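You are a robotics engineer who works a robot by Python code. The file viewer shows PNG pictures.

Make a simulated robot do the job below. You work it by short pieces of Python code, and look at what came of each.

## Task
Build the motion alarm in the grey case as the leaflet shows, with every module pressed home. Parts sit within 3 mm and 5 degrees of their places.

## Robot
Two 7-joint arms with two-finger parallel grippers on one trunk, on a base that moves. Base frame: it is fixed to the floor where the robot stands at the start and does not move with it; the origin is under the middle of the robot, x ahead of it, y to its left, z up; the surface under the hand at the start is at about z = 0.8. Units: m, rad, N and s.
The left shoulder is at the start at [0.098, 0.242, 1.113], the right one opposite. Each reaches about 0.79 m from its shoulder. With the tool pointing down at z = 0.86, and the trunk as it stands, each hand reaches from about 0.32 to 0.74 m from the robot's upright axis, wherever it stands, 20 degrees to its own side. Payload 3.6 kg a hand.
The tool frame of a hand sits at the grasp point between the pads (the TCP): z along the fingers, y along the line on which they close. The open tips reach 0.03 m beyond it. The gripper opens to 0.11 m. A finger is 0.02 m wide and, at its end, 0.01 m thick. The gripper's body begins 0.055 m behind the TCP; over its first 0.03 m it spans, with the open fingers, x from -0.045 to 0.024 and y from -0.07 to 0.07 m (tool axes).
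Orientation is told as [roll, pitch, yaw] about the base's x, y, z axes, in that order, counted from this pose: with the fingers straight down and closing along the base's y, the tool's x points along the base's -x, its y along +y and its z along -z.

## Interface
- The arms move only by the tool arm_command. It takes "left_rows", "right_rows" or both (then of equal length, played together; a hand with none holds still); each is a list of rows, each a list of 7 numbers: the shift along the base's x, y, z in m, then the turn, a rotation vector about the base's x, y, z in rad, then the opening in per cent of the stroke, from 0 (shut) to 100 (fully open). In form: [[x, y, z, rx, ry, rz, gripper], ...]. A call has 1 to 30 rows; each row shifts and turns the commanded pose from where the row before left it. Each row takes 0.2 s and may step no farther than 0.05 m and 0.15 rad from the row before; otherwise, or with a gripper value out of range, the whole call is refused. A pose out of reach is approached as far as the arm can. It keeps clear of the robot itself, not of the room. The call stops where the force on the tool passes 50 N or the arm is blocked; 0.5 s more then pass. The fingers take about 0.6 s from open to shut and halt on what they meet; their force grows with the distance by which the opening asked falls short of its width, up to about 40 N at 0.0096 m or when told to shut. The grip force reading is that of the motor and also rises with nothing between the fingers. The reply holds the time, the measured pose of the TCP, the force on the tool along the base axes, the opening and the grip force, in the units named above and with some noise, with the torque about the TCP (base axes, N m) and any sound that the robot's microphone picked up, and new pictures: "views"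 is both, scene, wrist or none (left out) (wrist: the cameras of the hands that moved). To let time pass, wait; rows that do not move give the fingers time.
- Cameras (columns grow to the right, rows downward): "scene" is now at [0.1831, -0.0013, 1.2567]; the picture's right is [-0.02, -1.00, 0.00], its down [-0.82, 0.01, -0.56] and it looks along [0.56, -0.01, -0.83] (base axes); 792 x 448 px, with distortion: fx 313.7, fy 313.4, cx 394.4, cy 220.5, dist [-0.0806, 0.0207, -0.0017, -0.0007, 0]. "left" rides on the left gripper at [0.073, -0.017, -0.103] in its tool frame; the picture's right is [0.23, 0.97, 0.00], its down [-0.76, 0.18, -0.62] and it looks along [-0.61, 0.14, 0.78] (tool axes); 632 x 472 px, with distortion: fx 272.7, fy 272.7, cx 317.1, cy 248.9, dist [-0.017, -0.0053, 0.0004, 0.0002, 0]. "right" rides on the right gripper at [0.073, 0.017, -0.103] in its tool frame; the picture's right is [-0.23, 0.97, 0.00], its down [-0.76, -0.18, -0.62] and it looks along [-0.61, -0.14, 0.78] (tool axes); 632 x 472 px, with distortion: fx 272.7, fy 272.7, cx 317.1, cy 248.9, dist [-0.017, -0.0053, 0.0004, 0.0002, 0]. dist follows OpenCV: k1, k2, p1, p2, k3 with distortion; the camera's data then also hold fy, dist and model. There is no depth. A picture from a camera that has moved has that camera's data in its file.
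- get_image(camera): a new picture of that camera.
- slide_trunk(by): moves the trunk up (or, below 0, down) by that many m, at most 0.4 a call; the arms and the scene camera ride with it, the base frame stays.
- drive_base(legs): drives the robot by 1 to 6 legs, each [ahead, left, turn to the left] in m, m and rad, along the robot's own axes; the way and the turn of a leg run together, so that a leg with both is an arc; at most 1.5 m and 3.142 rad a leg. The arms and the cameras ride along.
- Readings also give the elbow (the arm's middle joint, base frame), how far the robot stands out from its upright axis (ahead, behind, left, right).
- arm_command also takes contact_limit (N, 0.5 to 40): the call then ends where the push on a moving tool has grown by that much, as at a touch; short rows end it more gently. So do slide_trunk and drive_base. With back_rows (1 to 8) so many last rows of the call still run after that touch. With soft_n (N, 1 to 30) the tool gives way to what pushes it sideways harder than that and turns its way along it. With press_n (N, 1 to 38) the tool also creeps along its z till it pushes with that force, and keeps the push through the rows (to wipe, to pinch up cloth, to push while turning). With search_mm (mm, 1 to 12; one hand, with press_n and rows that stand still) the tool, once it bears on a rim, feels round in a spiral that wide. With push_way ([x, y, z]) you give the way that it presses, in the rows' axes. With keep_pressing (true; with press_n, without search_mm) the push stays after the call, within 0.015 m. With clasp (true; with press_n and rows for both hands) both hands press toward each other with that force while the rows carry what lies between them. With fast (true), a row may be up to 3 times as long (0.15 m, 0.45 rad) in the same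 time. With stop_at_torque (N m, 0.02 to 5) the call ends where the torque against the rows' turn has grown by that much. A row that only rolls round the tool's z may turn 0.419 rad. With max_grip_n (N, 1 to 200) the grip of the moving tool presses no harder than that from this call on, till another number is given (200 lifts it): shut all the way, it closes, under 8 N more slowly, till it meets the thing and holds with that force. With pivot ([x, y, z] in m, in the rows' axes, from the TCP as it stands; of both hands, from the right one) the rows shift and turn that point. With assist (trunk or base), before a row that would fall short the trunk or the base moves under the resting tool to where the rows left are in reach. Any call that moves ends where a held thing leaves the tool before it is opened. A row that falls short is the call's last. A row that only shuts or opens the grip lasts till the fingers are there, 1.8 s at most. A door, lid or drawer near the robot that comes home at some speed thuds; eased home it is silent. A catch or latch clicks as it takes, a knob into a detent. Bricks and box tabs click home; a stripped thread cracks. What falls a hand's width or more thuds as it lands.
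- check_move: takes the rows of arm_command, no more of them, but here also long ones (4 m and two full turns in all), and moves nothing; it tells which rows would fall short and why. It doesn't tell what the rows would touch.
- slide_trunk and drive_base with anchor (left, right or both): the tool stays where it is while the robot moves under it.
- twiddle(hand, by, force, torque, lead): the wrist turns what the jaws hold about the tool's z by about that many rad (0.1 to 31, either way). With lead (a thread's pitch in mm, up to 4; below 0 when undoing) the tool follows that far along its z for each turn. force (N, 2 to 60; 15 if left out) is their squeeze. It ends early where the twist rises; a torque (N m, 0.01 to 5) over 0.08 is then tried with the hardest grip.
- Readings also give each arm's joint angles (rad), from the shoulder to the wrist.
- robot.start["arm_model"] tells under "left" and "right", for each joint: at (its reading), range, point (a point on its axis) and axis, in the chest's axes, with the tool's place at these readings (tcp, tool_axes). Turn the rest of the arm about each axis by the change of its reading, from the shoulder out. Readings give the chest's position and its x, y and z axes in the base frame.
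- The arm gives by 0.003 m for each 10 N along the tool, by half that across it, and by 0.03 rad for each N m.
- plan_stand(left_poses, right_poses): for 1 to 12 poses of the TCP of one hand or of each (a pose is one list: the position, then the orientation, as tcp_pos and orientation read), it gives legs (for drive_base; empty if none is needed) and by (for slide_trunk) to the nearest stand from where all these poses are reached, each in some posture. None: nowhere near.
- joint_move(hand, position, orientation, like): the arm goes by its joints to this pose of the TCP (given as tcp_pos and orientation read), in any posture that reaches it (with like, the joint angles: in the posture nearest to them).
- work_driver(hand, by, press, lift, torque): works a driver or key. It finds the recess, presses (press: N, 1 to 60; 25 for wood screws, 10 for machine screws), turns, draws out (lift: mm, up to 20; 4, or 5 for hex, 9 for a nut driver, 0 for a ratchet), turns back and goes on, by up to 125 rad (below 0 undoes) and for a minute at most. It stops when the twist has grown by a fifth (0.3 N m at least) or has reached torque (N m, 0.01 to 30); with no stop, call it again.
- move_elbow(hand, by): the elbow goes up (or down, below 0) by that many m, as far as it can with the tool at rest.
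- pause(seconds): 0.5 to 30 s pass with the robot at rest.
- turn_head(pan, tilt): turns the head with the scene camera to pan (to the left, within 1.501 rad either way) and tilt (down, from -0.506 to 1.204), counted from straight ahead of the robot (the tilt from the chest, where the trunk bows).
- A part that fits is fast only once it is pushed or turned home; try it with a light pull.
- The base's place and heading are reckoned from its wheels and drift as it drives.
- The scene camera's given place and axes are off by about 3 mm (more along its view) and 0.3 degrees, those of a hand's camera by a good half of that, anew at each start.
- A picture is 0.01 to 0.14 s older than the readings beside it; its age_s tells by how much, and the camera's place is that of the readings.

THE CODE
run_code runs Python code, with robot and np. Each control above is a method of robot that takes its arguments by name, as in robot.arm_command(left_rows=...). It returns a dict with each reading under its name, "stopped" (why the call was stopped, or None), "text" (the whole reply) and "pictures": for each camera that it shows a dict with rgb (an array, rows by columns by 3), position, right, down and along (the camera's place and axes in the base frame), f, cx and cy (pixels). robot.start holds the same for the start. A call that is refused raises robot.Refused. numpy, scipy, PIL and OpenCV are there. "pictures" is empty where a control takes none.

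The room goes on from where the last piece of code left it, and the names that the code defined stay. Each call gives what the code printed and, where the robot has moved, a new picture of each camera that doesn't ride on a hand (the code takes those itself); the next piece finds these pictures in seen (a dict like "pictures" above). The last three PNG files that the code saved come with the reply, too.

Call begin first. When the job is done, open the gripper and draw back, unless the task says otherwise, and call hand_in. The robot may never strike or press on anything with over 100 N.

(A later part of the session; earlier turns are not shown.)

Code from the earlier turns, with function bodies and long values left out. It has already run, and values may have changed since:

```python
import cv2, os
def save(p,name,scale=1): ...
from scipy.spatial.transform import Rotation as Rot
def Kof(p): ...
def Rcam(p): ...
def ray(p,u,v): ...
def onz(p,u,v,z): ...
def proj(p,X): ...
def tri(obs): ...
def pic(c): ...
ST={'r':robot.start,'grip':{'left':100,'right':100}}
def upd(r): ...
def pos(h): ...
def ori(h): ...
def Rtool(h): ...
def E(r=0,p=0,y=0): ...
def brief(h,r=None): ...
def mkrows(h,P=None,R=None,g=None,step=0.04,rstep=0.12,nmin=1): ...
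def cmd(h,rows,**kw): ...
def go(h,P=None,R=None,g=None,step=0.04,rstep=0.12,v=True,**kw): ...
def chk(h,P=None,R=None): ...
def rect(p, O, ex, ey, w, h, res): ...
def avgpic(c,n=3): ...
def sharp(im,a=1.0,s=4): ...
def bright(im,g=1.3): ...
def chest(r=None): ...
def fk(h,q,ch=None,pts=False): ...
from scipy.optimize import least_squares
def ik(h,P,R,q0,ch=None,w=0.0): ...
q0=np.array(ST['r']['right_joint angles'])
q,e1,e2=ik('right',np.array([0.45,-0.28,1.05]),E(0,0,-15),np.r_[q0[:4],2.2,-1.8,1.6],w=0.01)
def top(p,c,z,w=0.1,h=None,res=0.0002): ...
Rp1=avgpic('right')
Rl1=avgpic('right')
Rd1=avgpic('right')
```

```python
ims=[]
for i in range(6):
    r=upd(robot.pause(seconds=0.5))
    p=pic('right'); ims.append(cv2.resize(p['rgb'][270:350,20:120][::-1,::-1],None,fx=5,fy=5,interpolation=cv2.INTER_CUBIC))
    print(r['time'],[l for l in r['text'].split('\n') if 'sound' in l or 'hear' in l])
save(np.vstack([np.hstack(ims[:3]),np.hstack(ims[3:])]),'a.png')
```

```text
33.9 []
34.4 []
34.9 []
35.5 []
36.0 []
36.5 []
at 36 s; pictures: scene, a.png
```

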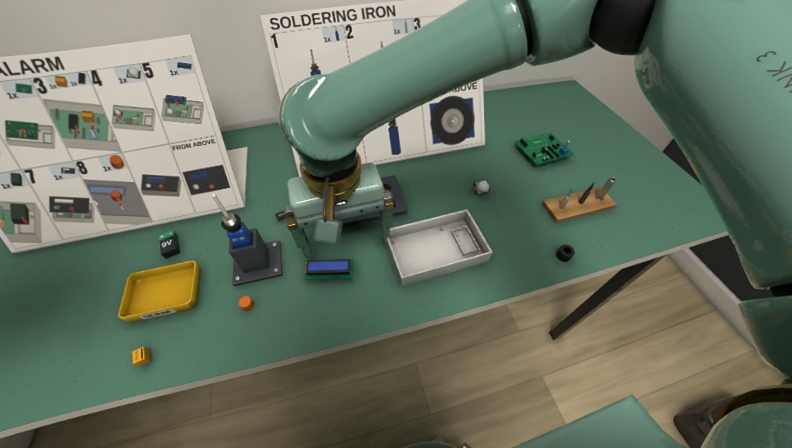

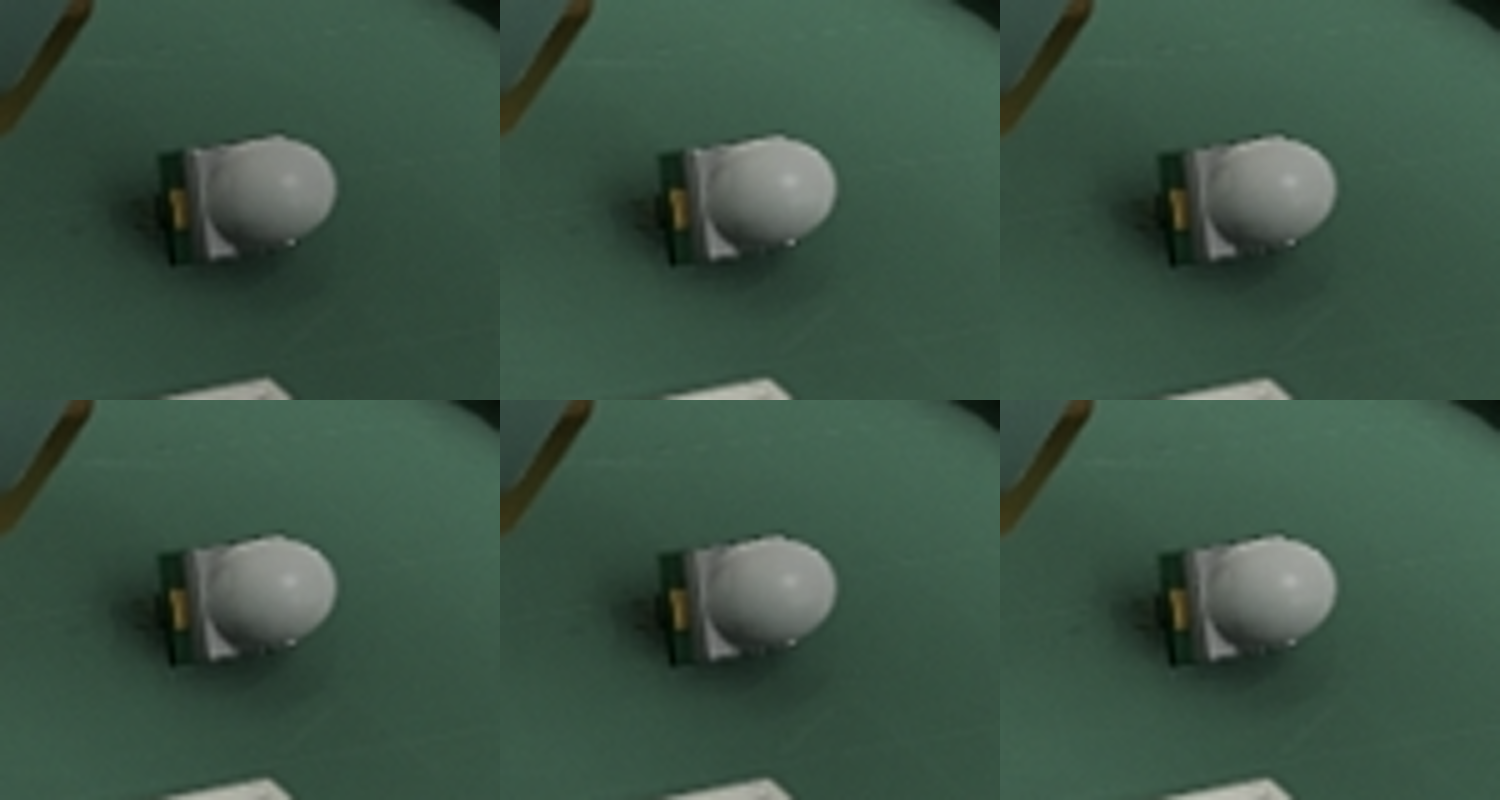

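```python
go('right',(0.45,-0.10,1.0),E())
r=robot.plan_stand(right_poses=[[0.63,-0.52,0.85,0,0,0],[0.66,-0.52,0.93,0,0,0],[0.44,-0.17,0.85,0,0,0]]); print(r['text'])
print(ST['r']['text'])
r=upd(robot.turn_head(pan=-0.6,tilt=1.2))
```

```text
right t 37.7 pos [ 0.4499 -0.0997  1.0024] rpy [ 0.3 -0.3  0. ] F [0.4, 0.6, -0.6] T [-0.01, -0.02, 0.0] w 0.11 gf 0.0 stop None
    ["right joints allow a turn about the tool's z of: [1.745, -5.585]"]
legs: [[0.075, -0.15, 0.0]]
by: -0.1
time: 37.7
left_tcp_pos: [0.3821, 0.3391, 1.0801]
left_orientation: [-0.002, -0.006, -0.005]
left_wrist_force: [0.8, 0.1, 0.4]
left_wrist_torque: [-0.03, 0.0, -0.03]
left_gripper_width: 0.1101
left_finger_force: 0.0
left_joint angles: [2.429, 1.3, -1.721, 2.149, 2.859, -2.365, 1.773]
left_elbow: [0.1863, 0.5339, 1.1746]
right_tcp_pos: [0.4499, -0.0997, 1.0024]
right_orientation: [0.005, -0.005, 0.0]
right_wrist_force: [0.4, 0.6, -0.6]
right_wrist_torque: [-0.01, -0.02, 0.0]
right_gripper_width: 0.11
right_finger_force: 0.0
right_joint angles: [2.365, 0.482, -1.984, 1.944, 2.456, -1.529, 1.738]
right_elbow: [0.3479, -0.3644, 1.2579]
right joints allow a turn about the tool's z of: [1.745, -5.585]
trunk travel left (down, up): [-0.23, 0.533]
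robot x, y, heading: [0.0039, -0.0003, -0.002]
stands out: [0.502, 0.27, 0.602, 0.431]
chest position: [0.0786, -0.0002, 1.1155]
chest axes: [[0.9759, 0.0, -0.2181], [-0.0001, 1.0, -0.0001], [0.2181, 0.0002, 0.9759]]
head pan, tilt: [-0.298, 0.899]
at 39 s; pictures: scene
```

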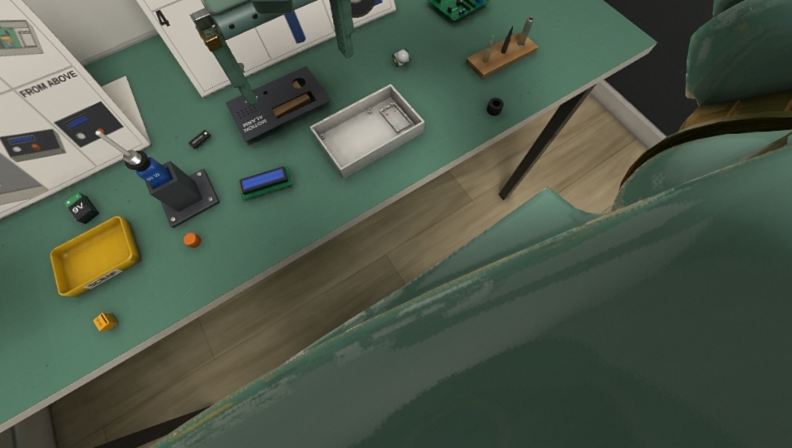

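```python
r=upd(robot.turn_head(pan=-1.3,tilt=0.7)); save(r['pictures']['scene'],'a.png')
r=upd(robot.turn_head(pan=-0.3,tilt=0.95)); S2=r['pictures']['scene']
```

```text
at 42 s; pictures: scene, a.png
```

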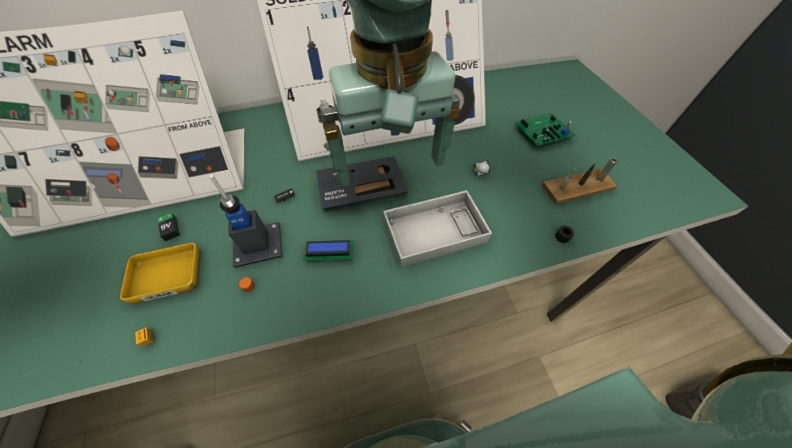

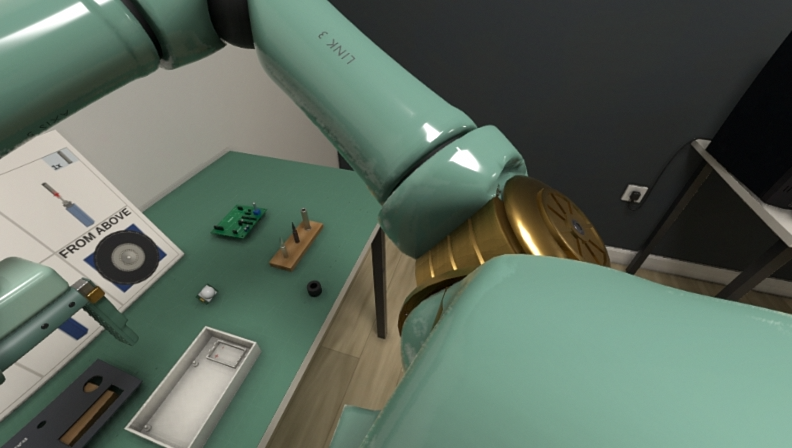

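```python
r=upd(robot.drive_base(legs=[[0.05,-0.2,0]])); brief('right'); print(r['robot x, y, heading'])
chk('right',(0.63,-0.52,0.92),E())
chk('right',(0.66,-0.52,0.85),E())
```

```text
right t 43.9 pos [ 0.5015 -0.2955  1.0013] rpy [ 0.2 -0.1  0.3] F [0.8, 0.2, 0.7] T [0.01, -0.02, -0.03] w 0.11 gf 0.0 stop None
[0.0516, -0.1971, 0.003]
every row is in reach
every row is in reach
at 44 s; pictures: scene
```

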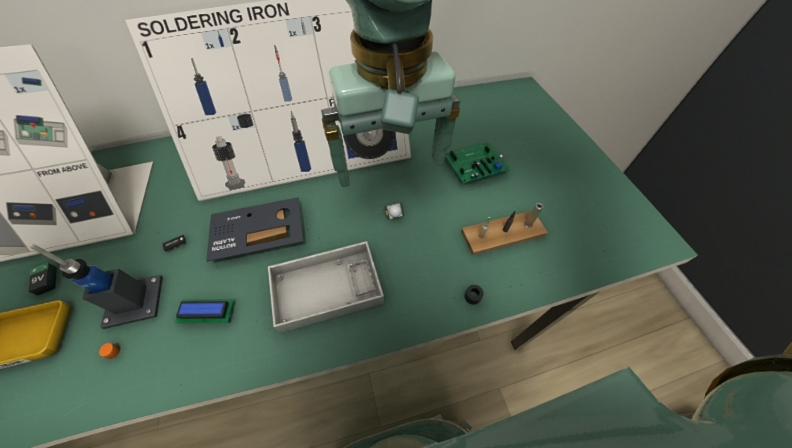

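```python
def shot(h,n=3,wait=0.5):
    if wait: upd(robot.pause(seconds=wait))
    rs=[robot.get_image(camera=h) for i in range(n)]
    ps=[r['pictures'][h] for r in rs]
    p=dict(ps[-1]); p['rgb']=np.clip(np.mean([q['rgb'].astype(float) for q in ps],0)+0.5,0,255).astype(np.uint8)
    for k in ['position','right','down','along']: p[k]=np.mean([q[k] for q in ps],0)
    if h!='scene': p['tcp']=pos(h); p['Rt']=Rtool(h)
    return p
def show(p,name,s=2): save(np.rot90(p['rgb'],2).copy(),name,s)
go('right',(0.60,-0.50,0.98),E(),v=False)
go('right',(0.66,-0.52,0.895),E())
B1=shot('right'); show(B1,'a.png')
save(sharp(top(B1,(0.63,-0.52),0.812,0.16,0.13,0.00012),0.7,5),'b.png')
print(robot.get_image(camera='right').keys())
```

```text
right t 47.5 pos [ 0.6587 -0.5163  0.894 ] rpy [ 0.   0.2 -0.2] F [-0.3, 0.4, -0.3] T [-0.04, 0.01, 0.01] w 0.11 gf 0.0 stop None
    ["right joints allow a turn about the tool's z of: [2.269, -4.189]"]
dict_keys(['stopped', 'text', 'taken', 'pictures'])
at 48 s; pictures: scene, a.png, b.png
```

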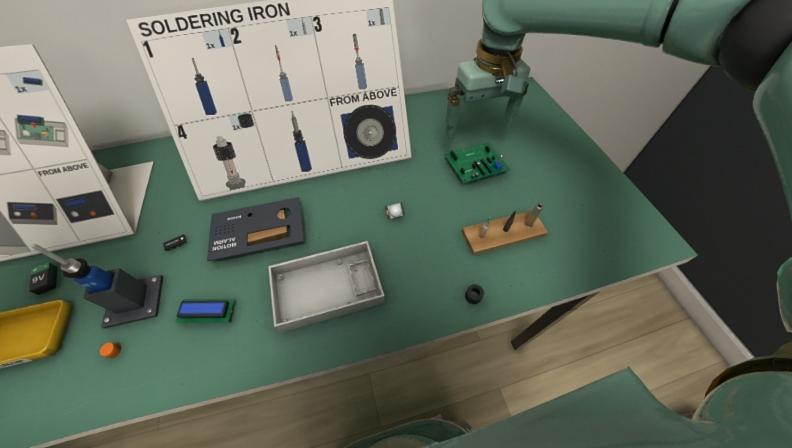

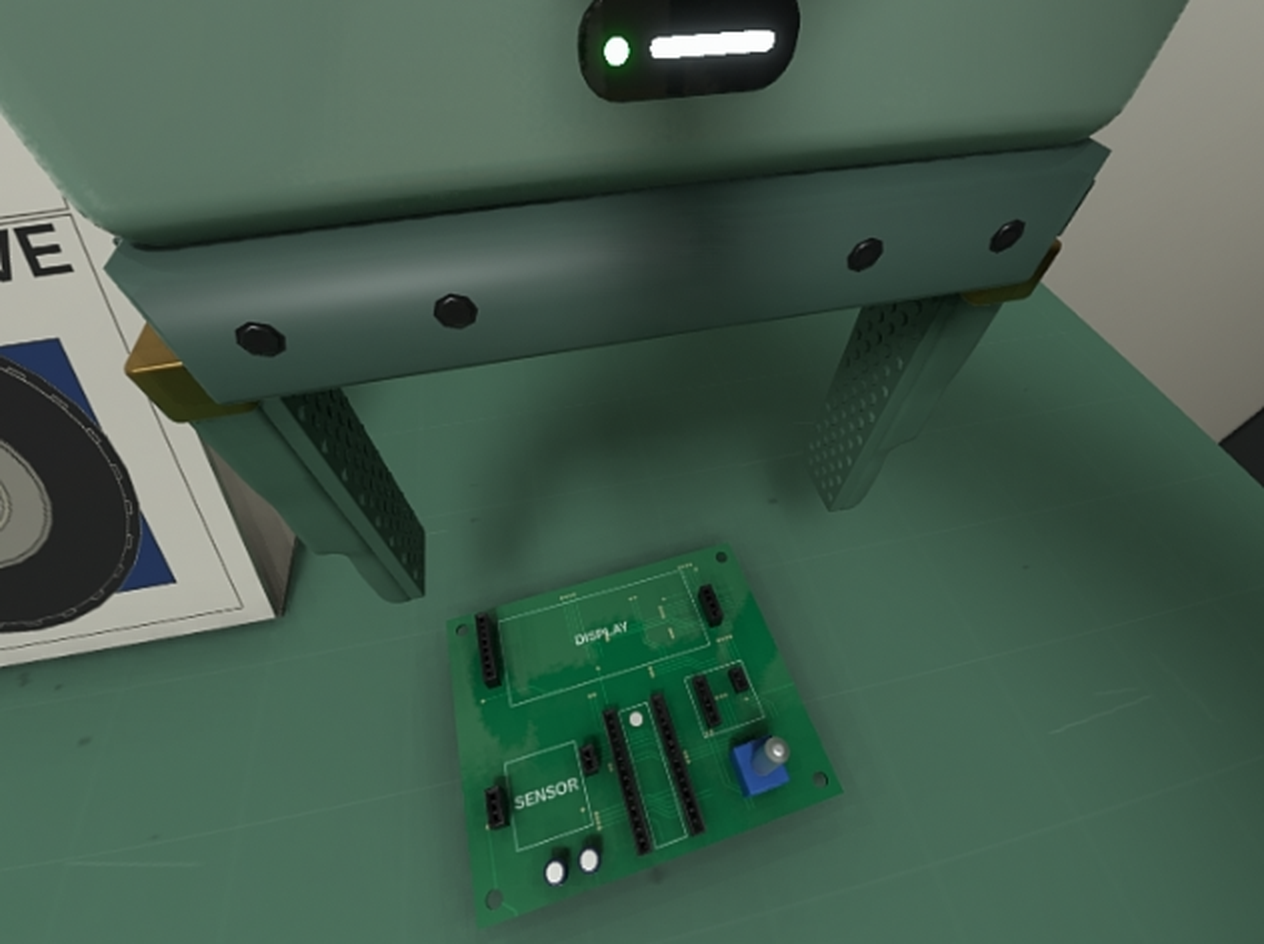

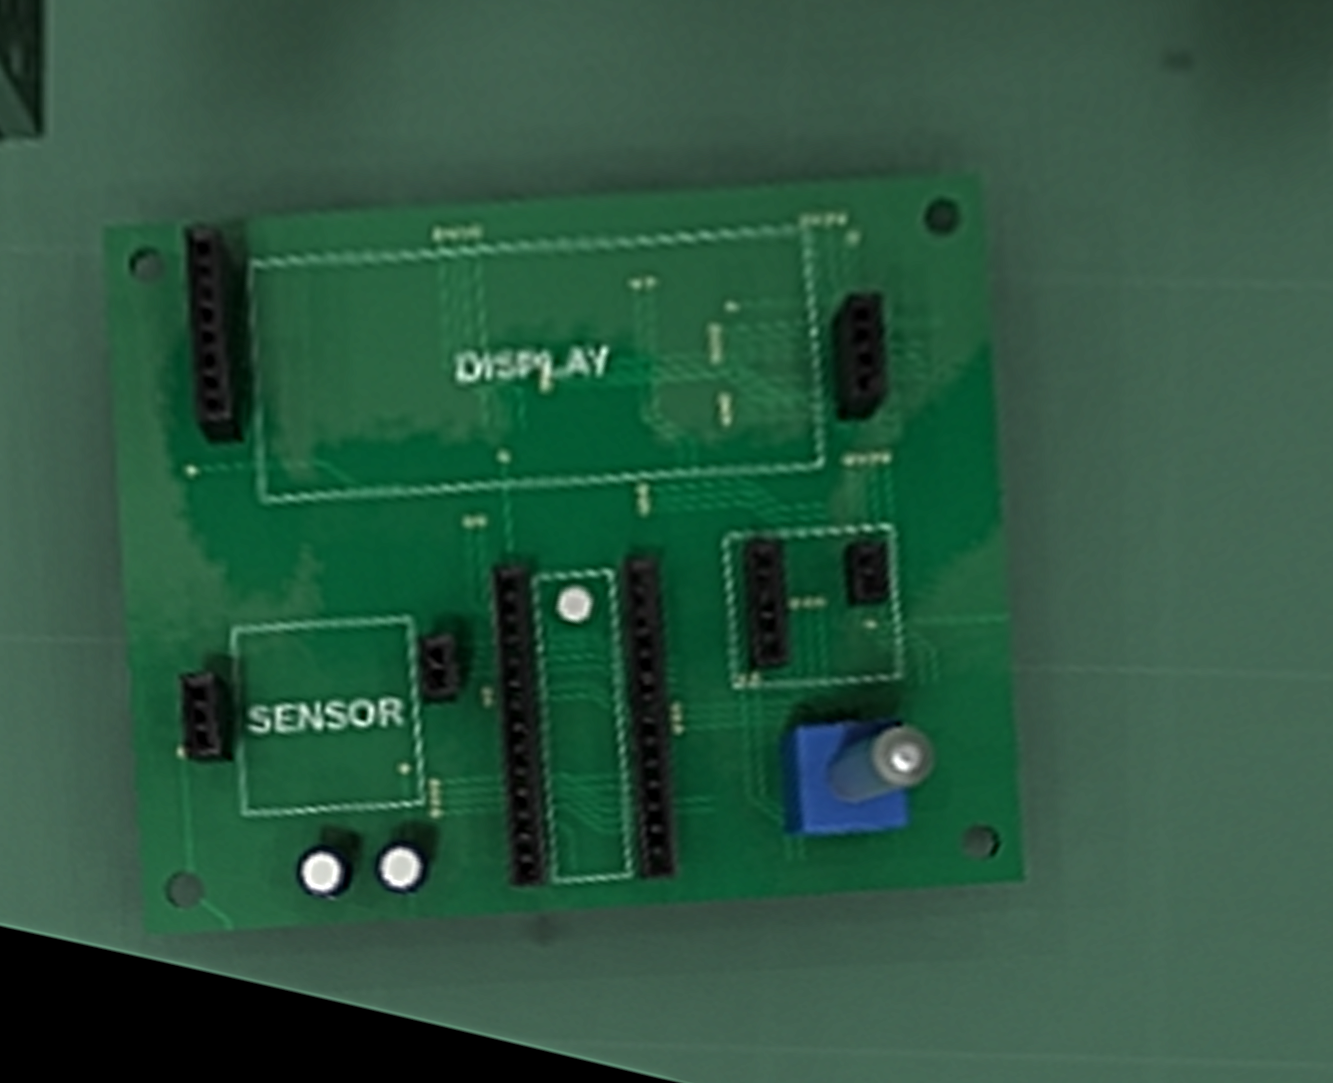

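```python
BV=[B1]
c=np.array([0.627,-0.518,0])
for yaw,off,z,pt in [(0,-0.01,0.905,0),(45,0.005,0.905,0),(88,0.005,0.905,0),(-45,0.005,0.905,0),(-90,0.005,0.905,0),(-135,0.005,0.905,0)]:
    R=E(0,0,yaw)*E(0,pt,0)
    P=c+E(0,0,yaw).apply([off,0,0])+[0,0,z]
    r=go('right',P,R,rstep=0.14)
    BV.append(shot('right'))
ims=[top(p,(0.627,-0.518),0.812,0.14,0.12,0.00028) for p in BV[1:]]
save(np.vstack([np.hstack(ims[:3]),np.hstack(ims[3:])]),'b.png')
```

```text
right t 48.7 pos [ 0.6189 -0.5202  0.9064] rpy [ 0.  -0.1  0. ] F [-0.2, -0.1, -1.0] T [0.01, 0.01, 0.03] w 0.11 gf 0.0 stop None
    ["right joints allow a turn about the tool's z of: [2.094, -4.363]"]
right t 50.8 pos [ 0.6313 -0.5167  0.9051] rpy [-0.2 -0.1 45. ] F [-0.4, 0.3, 0.5] T [-0.02, 0.02, 0.0] w 0.11 gf 0.0 stop None
    ["right joints allow a turn about the tool's z of: [2.967, -3.491]"]
right t 53.1 pos [ 0.6254 -0.5109  0.905 ] rpy [ 0.1  0.1 87.9] F [1.1, 0.2, -0.1] T [0.02, 0.02, -0.01] w 0.11 gf 0.0 stop None
    ["right joints allow a turn about the tool's z of: [3.665, -2.793]"]
right t 57.4 pos [ 0.6293 -0.5228  0.9063] rpy [  0.3   0.3 -45. ] F [-1.0, -0.6, -0.6] T [0.01, 0.01, 0.0] w 0.11 gf 0.0 stop None
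    ["right joints allow a turn about the tool's z of: [1.396, -5.061]"]
right t 59.6 pos [ 0.6269 -0.5229  0.9039] rpy [ -0.3  -0.3 -90.3] F [-0.3, 0.4, 0.2] T [-0.04, 0.03, -0.03] w 0.11 gf 0.0 stop None
    ["right joints allow a turn about the tool's z of: [0.524, -5.934]"]
right t 61.8 pos [ 0.6258 -0.5225  0.9032] rpy [  -0.1    0.3 -127. ] F [-0.4, 0.1, 0.4] T [-0.04, 0.0, -0.01] w 0.11 gf 0.0 stop None
    ['right hand out of reach, approached as far as the arm can: row 6 (row 6: joint 3, 7 at its end (1 is at the shoulder); short by 0.002 m and 0.14 rad)', "right joints allow a turn about the tool's z of: [0.0, -6.283]"]
at 62 s; pictures: scene, b.png
```

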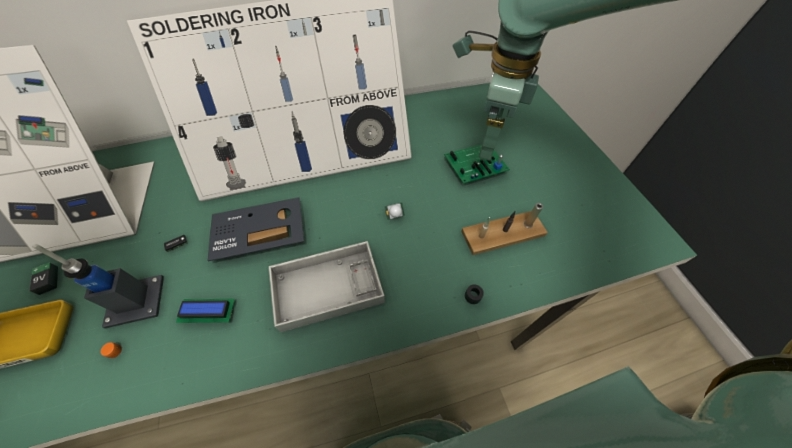

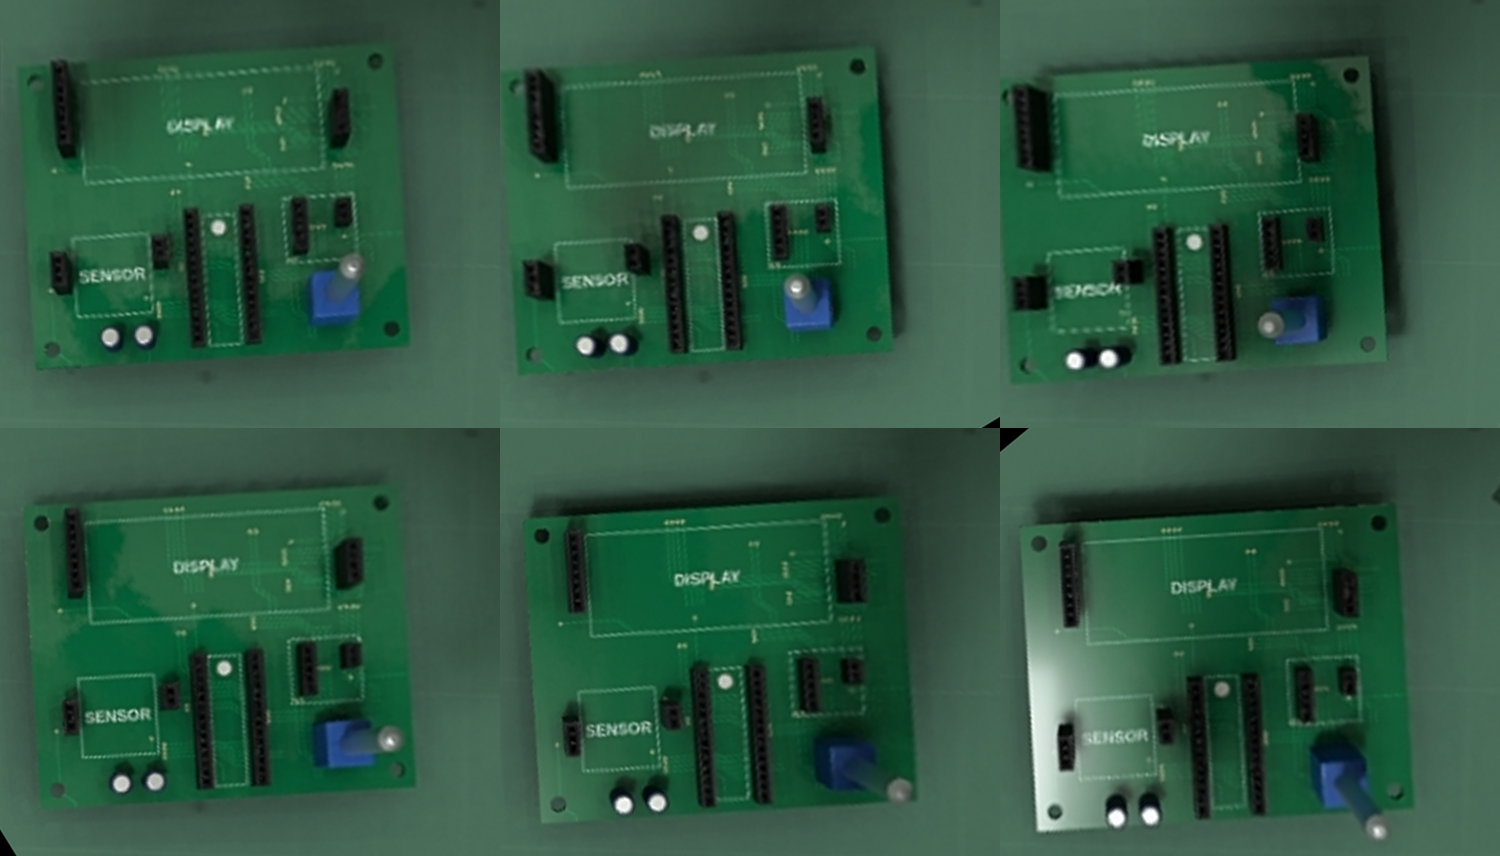

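```python
go('right',c+[0,0,0.93],E(0,0,-60),rstep=0.14,v=False)
for (ro,pt,yaw,P) in [(0,-22,0,(0.605,-0.518,0.90)),(0,22,0,(0.63,-0.518,0.90)),(22,0,0,(0.627,-0.545,0.925)),(-22,0,0,(0.627,-0.505,0.925)),(0,0,0,(0.62,-0.52,0.97))]:
    r=go('right',P,E(ro,pt,yaw),rstep=0.14)
    BV.append(shot('right'))
ims=[top(p,(0.627,-0.518),0.82,0.14,0.12,0.00028) for p in BV[-6:]]
save(np.vstack([np.hstack(ims[:3]),np.hstack(ims[3:])]),'b.png')
```

```text
right t 66.5 pos [ 0.604  -0.5176  0.9009] rpy [ -0.2 -22.3   0.1] F [-0.1, -1.0, 0.3] T [0.04, 0.04, -0.02] w 0.11 gf 0.1 stop None
    ["right joints allow a turn about the tool's z of: [1.745, -4.189]"]
right t 68.7 pos [ 0.6291 -0.517   0.899 ] rpy [ 0.2 22.1 -0.2] F [-0.8, -0.7, 0.7] T [-0.01, -0.01, 0.03] w 0.11 gf 0.1 stop None
    ["right joints allow a turn about the tool's z of: [2.094, -4.538]"]
right t 70.6 pos [ 0.6291 -0.5456  0.9249] rpy [22.   0.1  0.3] F [0.1, -0.3, -1.2] T [0.03, 0.01, -0.04] w 0.11 gf 0.1 stop None
    ["right joints allow a turn about the tool's z of: [2.443, -4.538]"]
right t 72.9 pos [ 0.6283 -0.5062  0.9256] rpy [-22.1  -0.1   0. ] F [0.7, -0.5, -0.1] T [-0.02, -0.02, -0.02] w 0.11 gf 0.1 stop None
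    ["right joints allow a turn about the tool's z of: [1.745, -4.887]"]
right t 74.4 pos [ 0.6179 -0.5171  0.9671] rpy [ 0.1 -0.4  0.2] F [-0.3, 0.2, -0.5] T [0.06, 0.01, 0.03] w 0.11 gf 0.1 stop None
    ["right joints allow a turn about the tool's z of: [2.094, -4.712]"]
at 75 s; pictures: scene, b.png
```

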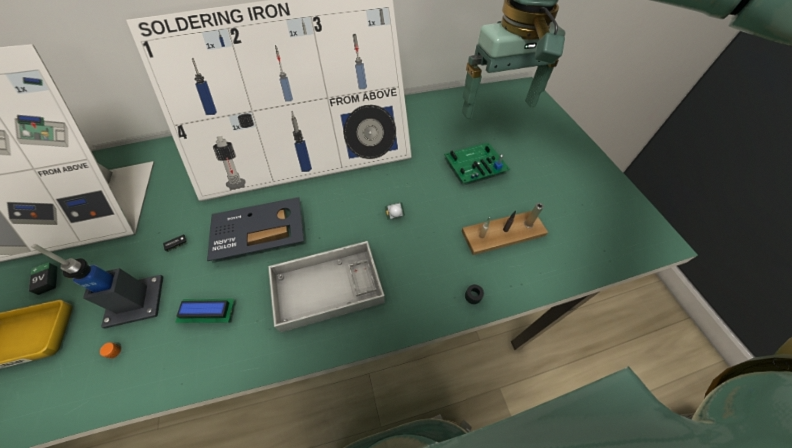

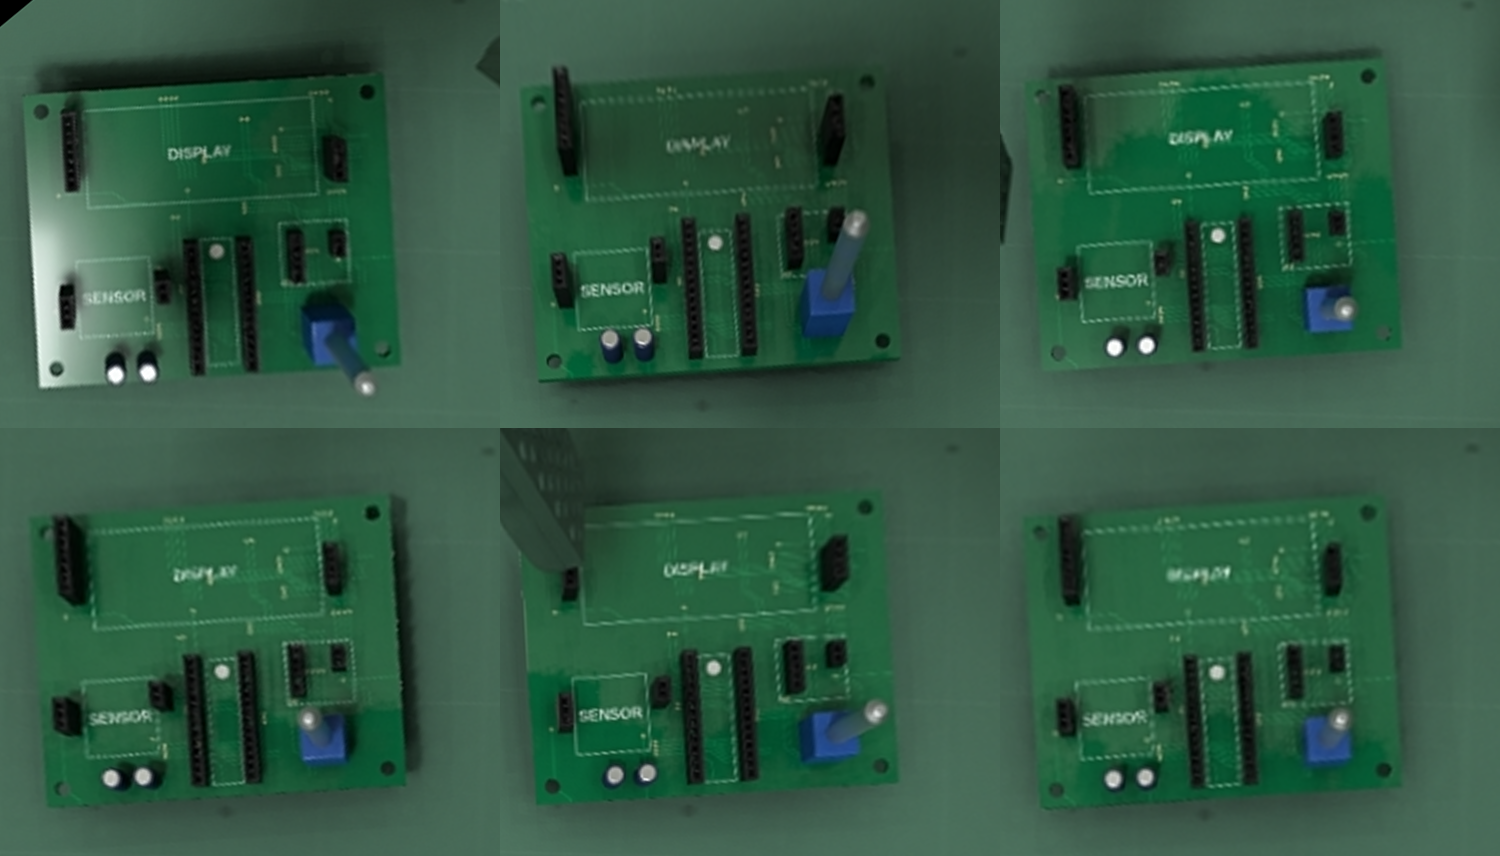

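```python
CAL={'right':np.zeros(6),'left':np.zeros(6)}  # correction in camera frame: translation, rotvec
def corr(p,x):
    q=dict(p); R=Rcam(p); q['position']=np.array(p['position'])+R@x[:3]; R2=R@Rot.from_rotvec(x[3:6]).as_matrix()
    q['right'],q['down'],q['along']=R2.T; return q
def hp(im,res):
    g=im[...,0].astype(np.float32); g=np.log(g+25)
    g=cv2.GaussianBlur(g,(0,0),0.0003/res)-cv2.GaussianBlur(g,(0,0),0.0012/res)
    return np.clip(g,-0.03,1)
def match(T,I):
    m=cv2.matchTemplate(I,T,cv2.TM_CCOEFF_NORMED); _,s,_,(u,v)=cv2.minMaxLoc(m)
    if u in(0,m.shape[1]-1) or v in (0,m.shape[0]-1): return 0,0,-1
    du=0.5*(m[v,u-1]-m[v,u+1])/(m[v,u-1]-2*m[v,u]+m[v,u+1]); dv=0.5*(m[v-1,u]-m[v+1,u])/(m[v-1,u]-2*m[v,u]+m[v+1,u])
    return u+du-(m.shape[1]-1)/2,v+dv-(m.shape[0]-1)/2,s
fpx=[(574,604),(533,363),(326,714),(457,233),(824,218),(866,459),(643,497),(475,521),(503,456),(191,470),(718,343),(725,409),(643,283),(435,797),(404,768),(263,500),(822,465),(243,812)]
F0=np.array([[0.695-v*0.00012,-0.44-u*0.00012,0.812] for u,v in fpx])
ref_uv=proj(B1,F0)
res=0.00015
def patch(p,X,n): return hp(top(p,X,X[2],n*res+1e-9,n*res+1e-9,res),res)
zb=0.817; x=np.zeros(6); shift={}
for it in range(3):
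    ref=corr(B1,x); F=np.array([onz(ref,u,v,zb) for u,v in ref_uv]); obs=[]
    for j,p in enumerate(BV):
        q=corr(p,x)
        # coarse with whole board
        cb=F.mean(0); du,dv,s=match(patch(ref,cb,400),patch(q,cb,520)); sh=np.array([-dv*res,-du*res,0])
        for i,X in enumerate(F):
            du,dv,s=match(patch(ref,X,50),patch(q,X+sh,70))
            if s>0.7: obs.append((j,i,*proj(q,X+sh+[-dv*res,-du*res,0])[0]))
    obs=np.array(obs)
    def fres(v,pv=None):
        Fi=np.c_[v[7:].reshape(-1,2),np.full(len(F),v[6])]; out=[]
        for j,p in enumerate(BV):
            o=obs[obs[:,0]==j]
            if len(o): out.append((proj(corr(p,v[:6]),Fi[o[:,1].astype(int)])-o[:,2:]).ravel())
        return np.r_[np.concatenate(out),v[:3]/0.002,v[3:6]/0.003]
    s=least_squares(fres,np.r_[x,zb,F[:,:2].ravel()],x_scale=0.001,loss='soft_l1'); x=s.x[:6]; zb=s.x[6]
    e=fres(s.x)[:-6].reshape(-1,2); print(len(obs),x,zb,np.sqrt((e**2).mean()))
for j in range(len(BV)): print(j,(obs[:,0]==j).sum(),e[obs[:,0]==j].mean(0),e[obs[:,0]==j].std(0))
```

```text
207 [-0.0009 -0.0058 -0.0016 -0.0141  0.0081 -0.0009] 0.8160109466616182 0.6272612793931109
207 [-0.0009 -0.0058 -0.0016 -0.0141  0.0081 -0.0009] 0.8160102328634948 0.6271916516004564
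207 [-0.0009 -0.0058 -0.0016 -0.0141  0.0081 -0.0009] 0.8160101786764529 0.6271628881283474
0 18 [ 0.4784 -0.7541] [0.217  0.2977]
1 18 [ 0.3966 -0.8009] [0.2027 0.1538]
2 17 [-1.2831 -0.0269] [0.1013 0.0706]
3 17 [-0.7476 -0.1141] [0.0949 0.217 ]
4 18 [-0.3028  1.0779] [0.1746 0.1733]
5 18 [0.2841 1.0544] [0.1011 0.2439]
6 16 [-0.6846 -0.1395] [0.0969 0.1145]
7 17 [-0.3051 -0.2706] [0.0827 0.2802]
8 17 [ 0.3995 -0.7584] [0.0784 0.0706]
9 17 [0.4678 0.5144] [0.0987 0.1523]
10 18 [0.5357 0.0499] [0.0891 0.3391]
11 16 [0.1499 0.4422] [0.1159 0.1005]
at 75 s; pictures: none, as the robot has not moved
```

```python
Fb=np.c_[s.x[7:].reshape(-1,2),np.full(len(F),s.x[6])]
# free bundle: every view its own pose; prior noise on each
def fit(sig_t=0.0005,sig_r=0.002,pt=0.002,pr=0.003,tilt=True):
    n=len(BV)
    def fr(v):
        xx=v[:6]; z0,a,b=v[6:9]; XY=v[9:9+2*len(F)].reshape(-1,2); D=v[9+2*len(F):].reshape(n,6)
        Fi=np.c_[XY,z0+(a*(XY[:,0]-0.627)+b*(XY[:,1]+0.518))*tilt]; out=[]
        for j,p in enumerate(BV):
            o=obs[obs[:,0]==j]; q=corr(p,xx); Rd=Rot.from_rotvec(D[j,3:]).as_matrix()
            q['position']=p['tcp']+Rd@(q['position']-p['tcp'])+D[j,:3]
            for k in ['right','down','along']: q[k]=Rd@q[k]
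            out.append((proj(q,Fi[o[:,1].astype(int)])-o[:,2:]).ravel()/0.1)
        return np.r_[np.concatenate(out),xx[:3]/pt,xx[3:]/pr,(D[:,:3]/sig_t).ravel(),(D[:,3:]/sig_r).ravel(),a/0.01,b/0.01]
    s2=least_squares(fr,np.r_[x,zb,0,0,Fb[:,:2].ravel(),np.zeros(6*n)],x_scale=0.001)
    J=s2.jac; C=np.linalg.inv(J.T@J)
    print('x',s2.x[:9],'\nsd',np.sqrt(np.diag(C))[:9],'px',np.sqrt(np.mean(s2.fun[:2*len(obs)]**2))*0.1); print(s2.x[9+2*len(F):].reshape(n,6)*1000)
    return s2
s2=fit()
for p in BV: print(p['Rt'].T@(p['position']-p['tcp']),Rot.from_matrix(p['Rt'].T@Rcam(p)).as_rotvec())
```

```text
x [-0.0002 -0.0031 -0.0005 -0.0006  0.0037  0.0004  0.8163  0.0006 -0.0008] 
sd [0.0003 0.0005 0.001  0.0013 0.0018 0.0021 0.0008 0.0016 0.0015] px 0.07003968365725981
[[-0.8091  0.3279  0.2383  0.0745  0.6556  1.0166]
 [-0.8914  0.4522  0.5396  0.1206 -0.4813 -0.4128]
 [ 0.21   -0.812   0.2061 -0.4864 -0.4795 -0.7235]
 [ 0.4346  0.0628 -0.5794 -0.941   0.1394 -1.5018]
 [ 0.0682 -0.4197  0.5738 -1.0061  0.2723  1.4032]
 [ 0.0196 -0.5688 -0.0832 -0.6014  0.011   0.0907]
 [-0.2209  0.3951 -0.2104  0.2801  0.1324  0.8471]
 [-0.0273 -0.1015 -0.4551 -0.5909 -0.047  -0.7442]
 [-0.4968  0.498  -0.2638  0.5006  0.1402 -0.0822]
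 [ 0.5518  0.0427  0.5095  1.5536 -0.6041  0.237 ]
 [ 0.3821  0.0663 -0.823   1.151   0.9865 -0.2047]
 [ 0.7791  0.0572  0.3475  0.4211 -1.7343 -0.0862]]
[ 0.0726  0.0182 -0.103 ] [-0.4755 -0.6014  1.726 ]
[ 0.0714  0.0173 -0.1018] [-0.476  -0.6042  1.7246]
[ 0.0715  0.0186 -0.1023] [-0.4788 -0.6001  1.7252]
[ 0.0702  0.0178 -0.1031] [-0.4788 -0.6008  1.7214]
[ 0.0741  0.017  -0.1015] [-0.4763 -0.6021  1.7236]
[ 0.0744  0.0161 -0.1028] [-0.4762 -0.6015  1.7232]
[ 0.0735  0.0176 -0.103 ] [-0.4803 -0.6064  1.725 ]
[ 0.0723  0.0176 -0.103 ] [-0.4778 -0.6009  1.7234]
[ 0.0707  0.0177 -0.1029] [-0.4767 -0.603   1.7214]
[ 0.0726  0.0175 -0.1011] [-0.478  -0.6029  1.7241]
[ 0.0744  0.0176 -0.103 ] [-0.4808 -0.6022  1.7246]
[ 0.0726  0.0169 -0.1017] [-0.4757 -0.5992  1.7247]
at 75 s; pictures: none, as the robot has not moved
```

```python
go('right',(0.63,-0.52,0.91),E())
for i in range(8):
    r=upd(robot.pause(seconds=0.5)); p=pic('right')
    Rt=Rtool('right')
    du,dv,sc=match(patch(corr(B1,x),Fb.mean(0),400),patch(corr(p,x),Fb.mean(0),460))
    pp=dict(p)
    if i==0: pfix=p
    pp=dict(pfix); pp['rgb']=p['rgb']
    du2,dv2,sc=match(patch(corr(B1,x),Fb.mean(0),400),patch(corr(pp,x),Fb.mean(0),460))
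    print(r['time'],pos('right'),r['right_orientation'],p['position'],p['along'],'img',np.array([-dv,-du])*res*1000,np.array([-dv2,-du2])*res*1000,r['chest position'])
```

```text
right t 75.7 pos [ 0.6283 -0.5214  0.9082] rpy [ 0.1  0.3 -0.3] F [-1.1, 0.3, 0.2] T [-0.02, -0.03, -0.01] w 0.11 gf 0.1 stop None
    ["right joints allow a turn about the tool's z of: [2.094, -4.712]"]
76.2 [ 0.6298 -0.5211  0.9078] [-0.001, 0.003, -0.005] [ 0.557  -0.5026  1.0115] [ 0.6018 -0.1439 -0.7855] img [-0.8405  0.853 ] [-0.8405  0.853 ] [0.1293, -0.1977, 1.1163]
76.7 [ 0.6299 -0.5212  0.9078] [-0.001, 0.003, -0.005] [ 0.5571 -0.5027  1.0115] [ 0.6018 -0.144  -0.7855] img [-0.8002  0.8249] [-0.9166  0.9357] [0.1294, -0.1977, 1.1163]
77.2 [ 0.6299 -0.5212  0.9078] [-0.001, 0.003, -0.005] [ 0.5571 -0.5027  1.0115] [ 0.6018 -0.144  -0.7855] img [-0.8052  0.8589] [-0.9116  0.9674] [0.1294, -0.1977, 1.1163]
77.7 [ 0.6299 -0.5212  0.9078] [-0.001, 0.003, -0.005] [ 0.5571 -0.5027  1.0115] [ 0.6018 -0.144  -0.7855] img [-0.7875  0.8207] [-0.893   0.9401] [0.1294, -0.1977, 1.1163]
78.2 [ 0.6299 -0.5212  0.9078] [-0.001, 0.003, -0.005] [ 0.5571 -0.5027  1.0115] [ 0.6018 -0.144  -0.7855] img [-0.7979  0.8165] [-0.9058  0.9262] [0.1294, -0.1977, 1.1163]
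78.7 [ 0.6299 -0.5212  0.9078] [-0.001, 0.003, -0.005] [ 0.5571 -0.5027  1.0115] [ 0.6018 -0.144  -0.7855] img [-0.7981  0.8027] [-0.9031  0.9226] [0.1294, -0.1977, 1.1163]
79.2 [ 0.6299 -0.5212  0.9078] [-0.001, 0.003, -0.005] [ 0.5571 -0.5027  1.0115] [ 0.6018 -0.144  -0.7855] img [-0.7891  0.8184] [-0.8946  0.9376] [0.1294, -0.1977, 1.1163]
79.7 [ 0.6299 -0.5212  0.9078] [-0.001, 0.003, -0.005] [ 0.5571 -0.5027  1.0115] [ 0.6018 -0.144  -0.7855] img [-0.8057  0.8341] [-0.9117  0.9432] [0.1294, -0.1977, 1.1163]
at 80 s; pictures: scene
```

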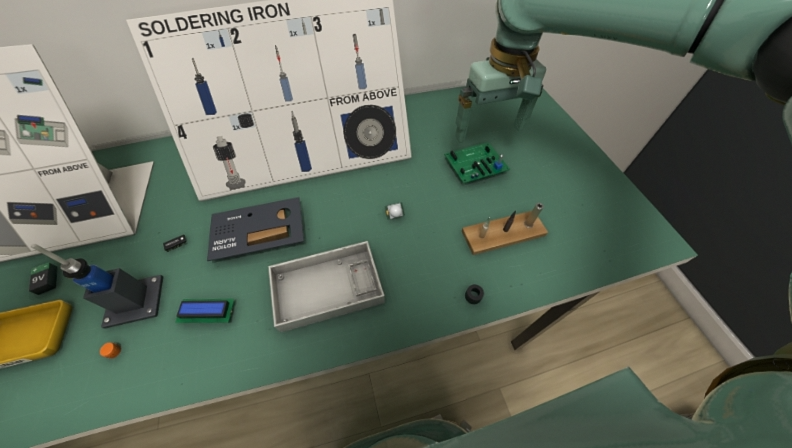

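```python
tc=np.mean([p['Rt'].T@(p['position']-p['tcp']) for p in BV],0); Rc=Rot.from_matrix([p['Rt'].T@Rcam(p) for p in BV]).mean().as_matrix()
print(tc,Rc.T)
def viatcp(p):
    q=dict(p); q['position']=p['tcp']+p['Rt']@tc; q['right'],q['down'],q['along']=(p['Rt']@Rc).T; return q
BV0=BV; BV=[viatcp(p) for p in BV0]
s3=fit()
BV=BV0
for p in BV: print((p['position']-viatcp(p)['position'])*1000, Rot.from_matrix(Rcam(p)@Rcam(viatcp(p)).T).as_rotvec()*1000)
```

```text
[ 0.0725  0.0175 -0.1024] [[-0.2274  0.9738  0.    ]
 [-0.7621 -0.178  -0.6225]
 [-0.6062 -0.1416  0.7826]]
x [-0.0006 -0.0015 -0.0034 -0.0007  0.0023  0.0015  0.8166  0.0013 -0.0007] 
sd [0.0003 0.0005 0.001  0.0013 0.0018 0.0021 0.0008 0.0016 0.0015] px 0.07022328389490652
[[-0.671   0.4177  0.4349  0.3248  1.001  -0.9259]
 [ 0.1084 -0.5606 -0.0815 -1.2455 -1.1184 -1.8493]
 [-0.2863 -0.1958 -0.0428  0.662   0.7134 -1.3527]
 [-0.2749  0.9368 -0.02   -0.0577  0.6779  1.2307]
 [-0.7325 -0.0046 -0.4361 -0.6847  1.4539  1.4085]
 [-0.2275  0.5672  0.0546  0.6852  0.0356  0.6592]
 [ 1.0264 -0.5032  0.5412 -1.2501 -1.0555 -0.9481]
 [ 0.3188 -0.3029 -0.0732 -0.9459 -0.4671 -0.0362]
 [ 0.821   0.184  -0.3221 -0.0812 -1.5121  1.8273]
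 [ 0.6501  0.1488 -0.037   1.4806 -1.0037 -0.3131]
 [-0.8993 -0.1752 -0.2133  1.2153  1.4724 -0.1719]
 [ 0.1668 -0.5123  0.1954 -0.684  -0.0616 -0.5377]]
[-0.0768  0.7136  0.5503] [ 0.0114  1.8487 -1.8994]
[ 1.1232 -0.1864 -0.6497] [-1.8821 -0.1311 -1.4871]
[-0.0395  1.4637 -0.1335] [ 1.3772  1.7771 -0.4353]
[-0.2414  2.3509  0.6981] [0.216  0.5645 2.8762]
[-1.444   0.8293 -0.9702] [-0.0155  1.1581  0.1121]
[-1.4052  1.8448  0.3303] [1.1907 0.6606 0.732 ]
[0.6999 0.7122 0.562 ] [-2.8876  3.1454 -2.0764]
[0.0065 0.0889 0.6774] [0.2227 0.4824 1.0539]
[ 1.9132  0.1732 -0.2061] [-1.0061  0.0517  2.5198]
[-0.1166  0.4912 -1.259 ] [-0.1994 -0.5763 -0.6594]
[-1.8362  0.3123  0.4697] [ 1.8618 -2.1636  0.5423]
[-0.1157 -0.5697 -0.7408] [0.9427 2.8462 0.0357]
at 80 s; pictures: none, as the robot has not moved
```

```python
TC={'right':np.array([0.073,0.017,-0.103])}; RC={'right':Rc}
def blend(p,h='right'):
    q=dict(p); P2=p['tcp']+p['Rt']@TC[h]; R2=p['Rt']@RC[h]
    q['position']=(np.array(p['position'])+P2)/2; q['right'],q['down'],q['along']=Rot.from_matrix([Rcam(p),R2]).mean().as_matrix().T; return q
BV=[blend(p) for p in BV0]
s4=fit(0.0004,0.0015,0.0015,0.003)
CAL['right']=s4.x[:6].copy()
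def adj(p,xx,D):
    q=corr(p,xx); Rd=Rot.from_rotvec(D[3:]).as_matrix()
    q['position']=p['tcp']+Rd@(q['position']-p['tcp'])+D[:3]
    for k in ['right','down','along']: q[k]=Rd@q[k]
    return q
Dv=s4.x[9+2*len(F):].reshape(-1,6); BA=[adj(p,CAL['right'],D) for p,D in zip(BV,Dv)]
zb=s4.x[6]; Fb=np.c_[s4.x[9:9+2*len(F)].reshape(-1,2),np.full(len(F),zb)]
def fuse(ps,c,z,w,h,res): return np.median([top(p,c,z,w,h,res) for p in ps],0).astype(np.uint8)
im=fuse(BA,(0.627,-0.518),zb,0.13,0.11,0.0001); save(sharp(im,0.8,6),'a.png')
```

```text
x [-0.0001 -0.0023 -0.0017 -0.0006  0.0033  0.0007  0.8165  0.0011 -0.0008] 
sd [0.0003 0.0004 0.0008 0.0012 0.0017 0.002  0.0006 0.0014 0.0014] px 0.0702774669939597
[[-0.7335  0.3799  0.3216  0.248   0.7687  0.0412]
 [-0.3622 -0.0793  0.2339 -0.3801 -0.4343 -0.9851]
 [-0.0285 -0.4947  0.0705 -0.0354  0.1224 -0.9754]
 [ 0.0714  0.4739 -0.3076 -0.221   0.1964 -0.1075]
 [-0.3489 -0.2236  0.0617 -0.6798  0.6983  1.3373]
 [-0.1003  0.008  -0.0203  0.0236  0.0594  0.315 ]
 [ 0.4054 -0.0582  0.1472 -0.3503 -0.4607 -0.1064]
 [ 0.145  -0.2204 -0.2486 -0.5631 -0.1872 -0.2859]
 [ 0.1607  0.3261 -0.2844  0.197  -0.4636  0.8609]
 [ 0.5938  0.1469  0.2551  1.1066 -0.7685 -0.1216]
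 [-0.2753 -0.0361 -0.511   0.8545  0.9731 -0.1977]
 [ 0.4724 -0.2224  0.2818 -0.2244 -0.9018 -0.3023]]
at 80 s; pictures: a.png
```

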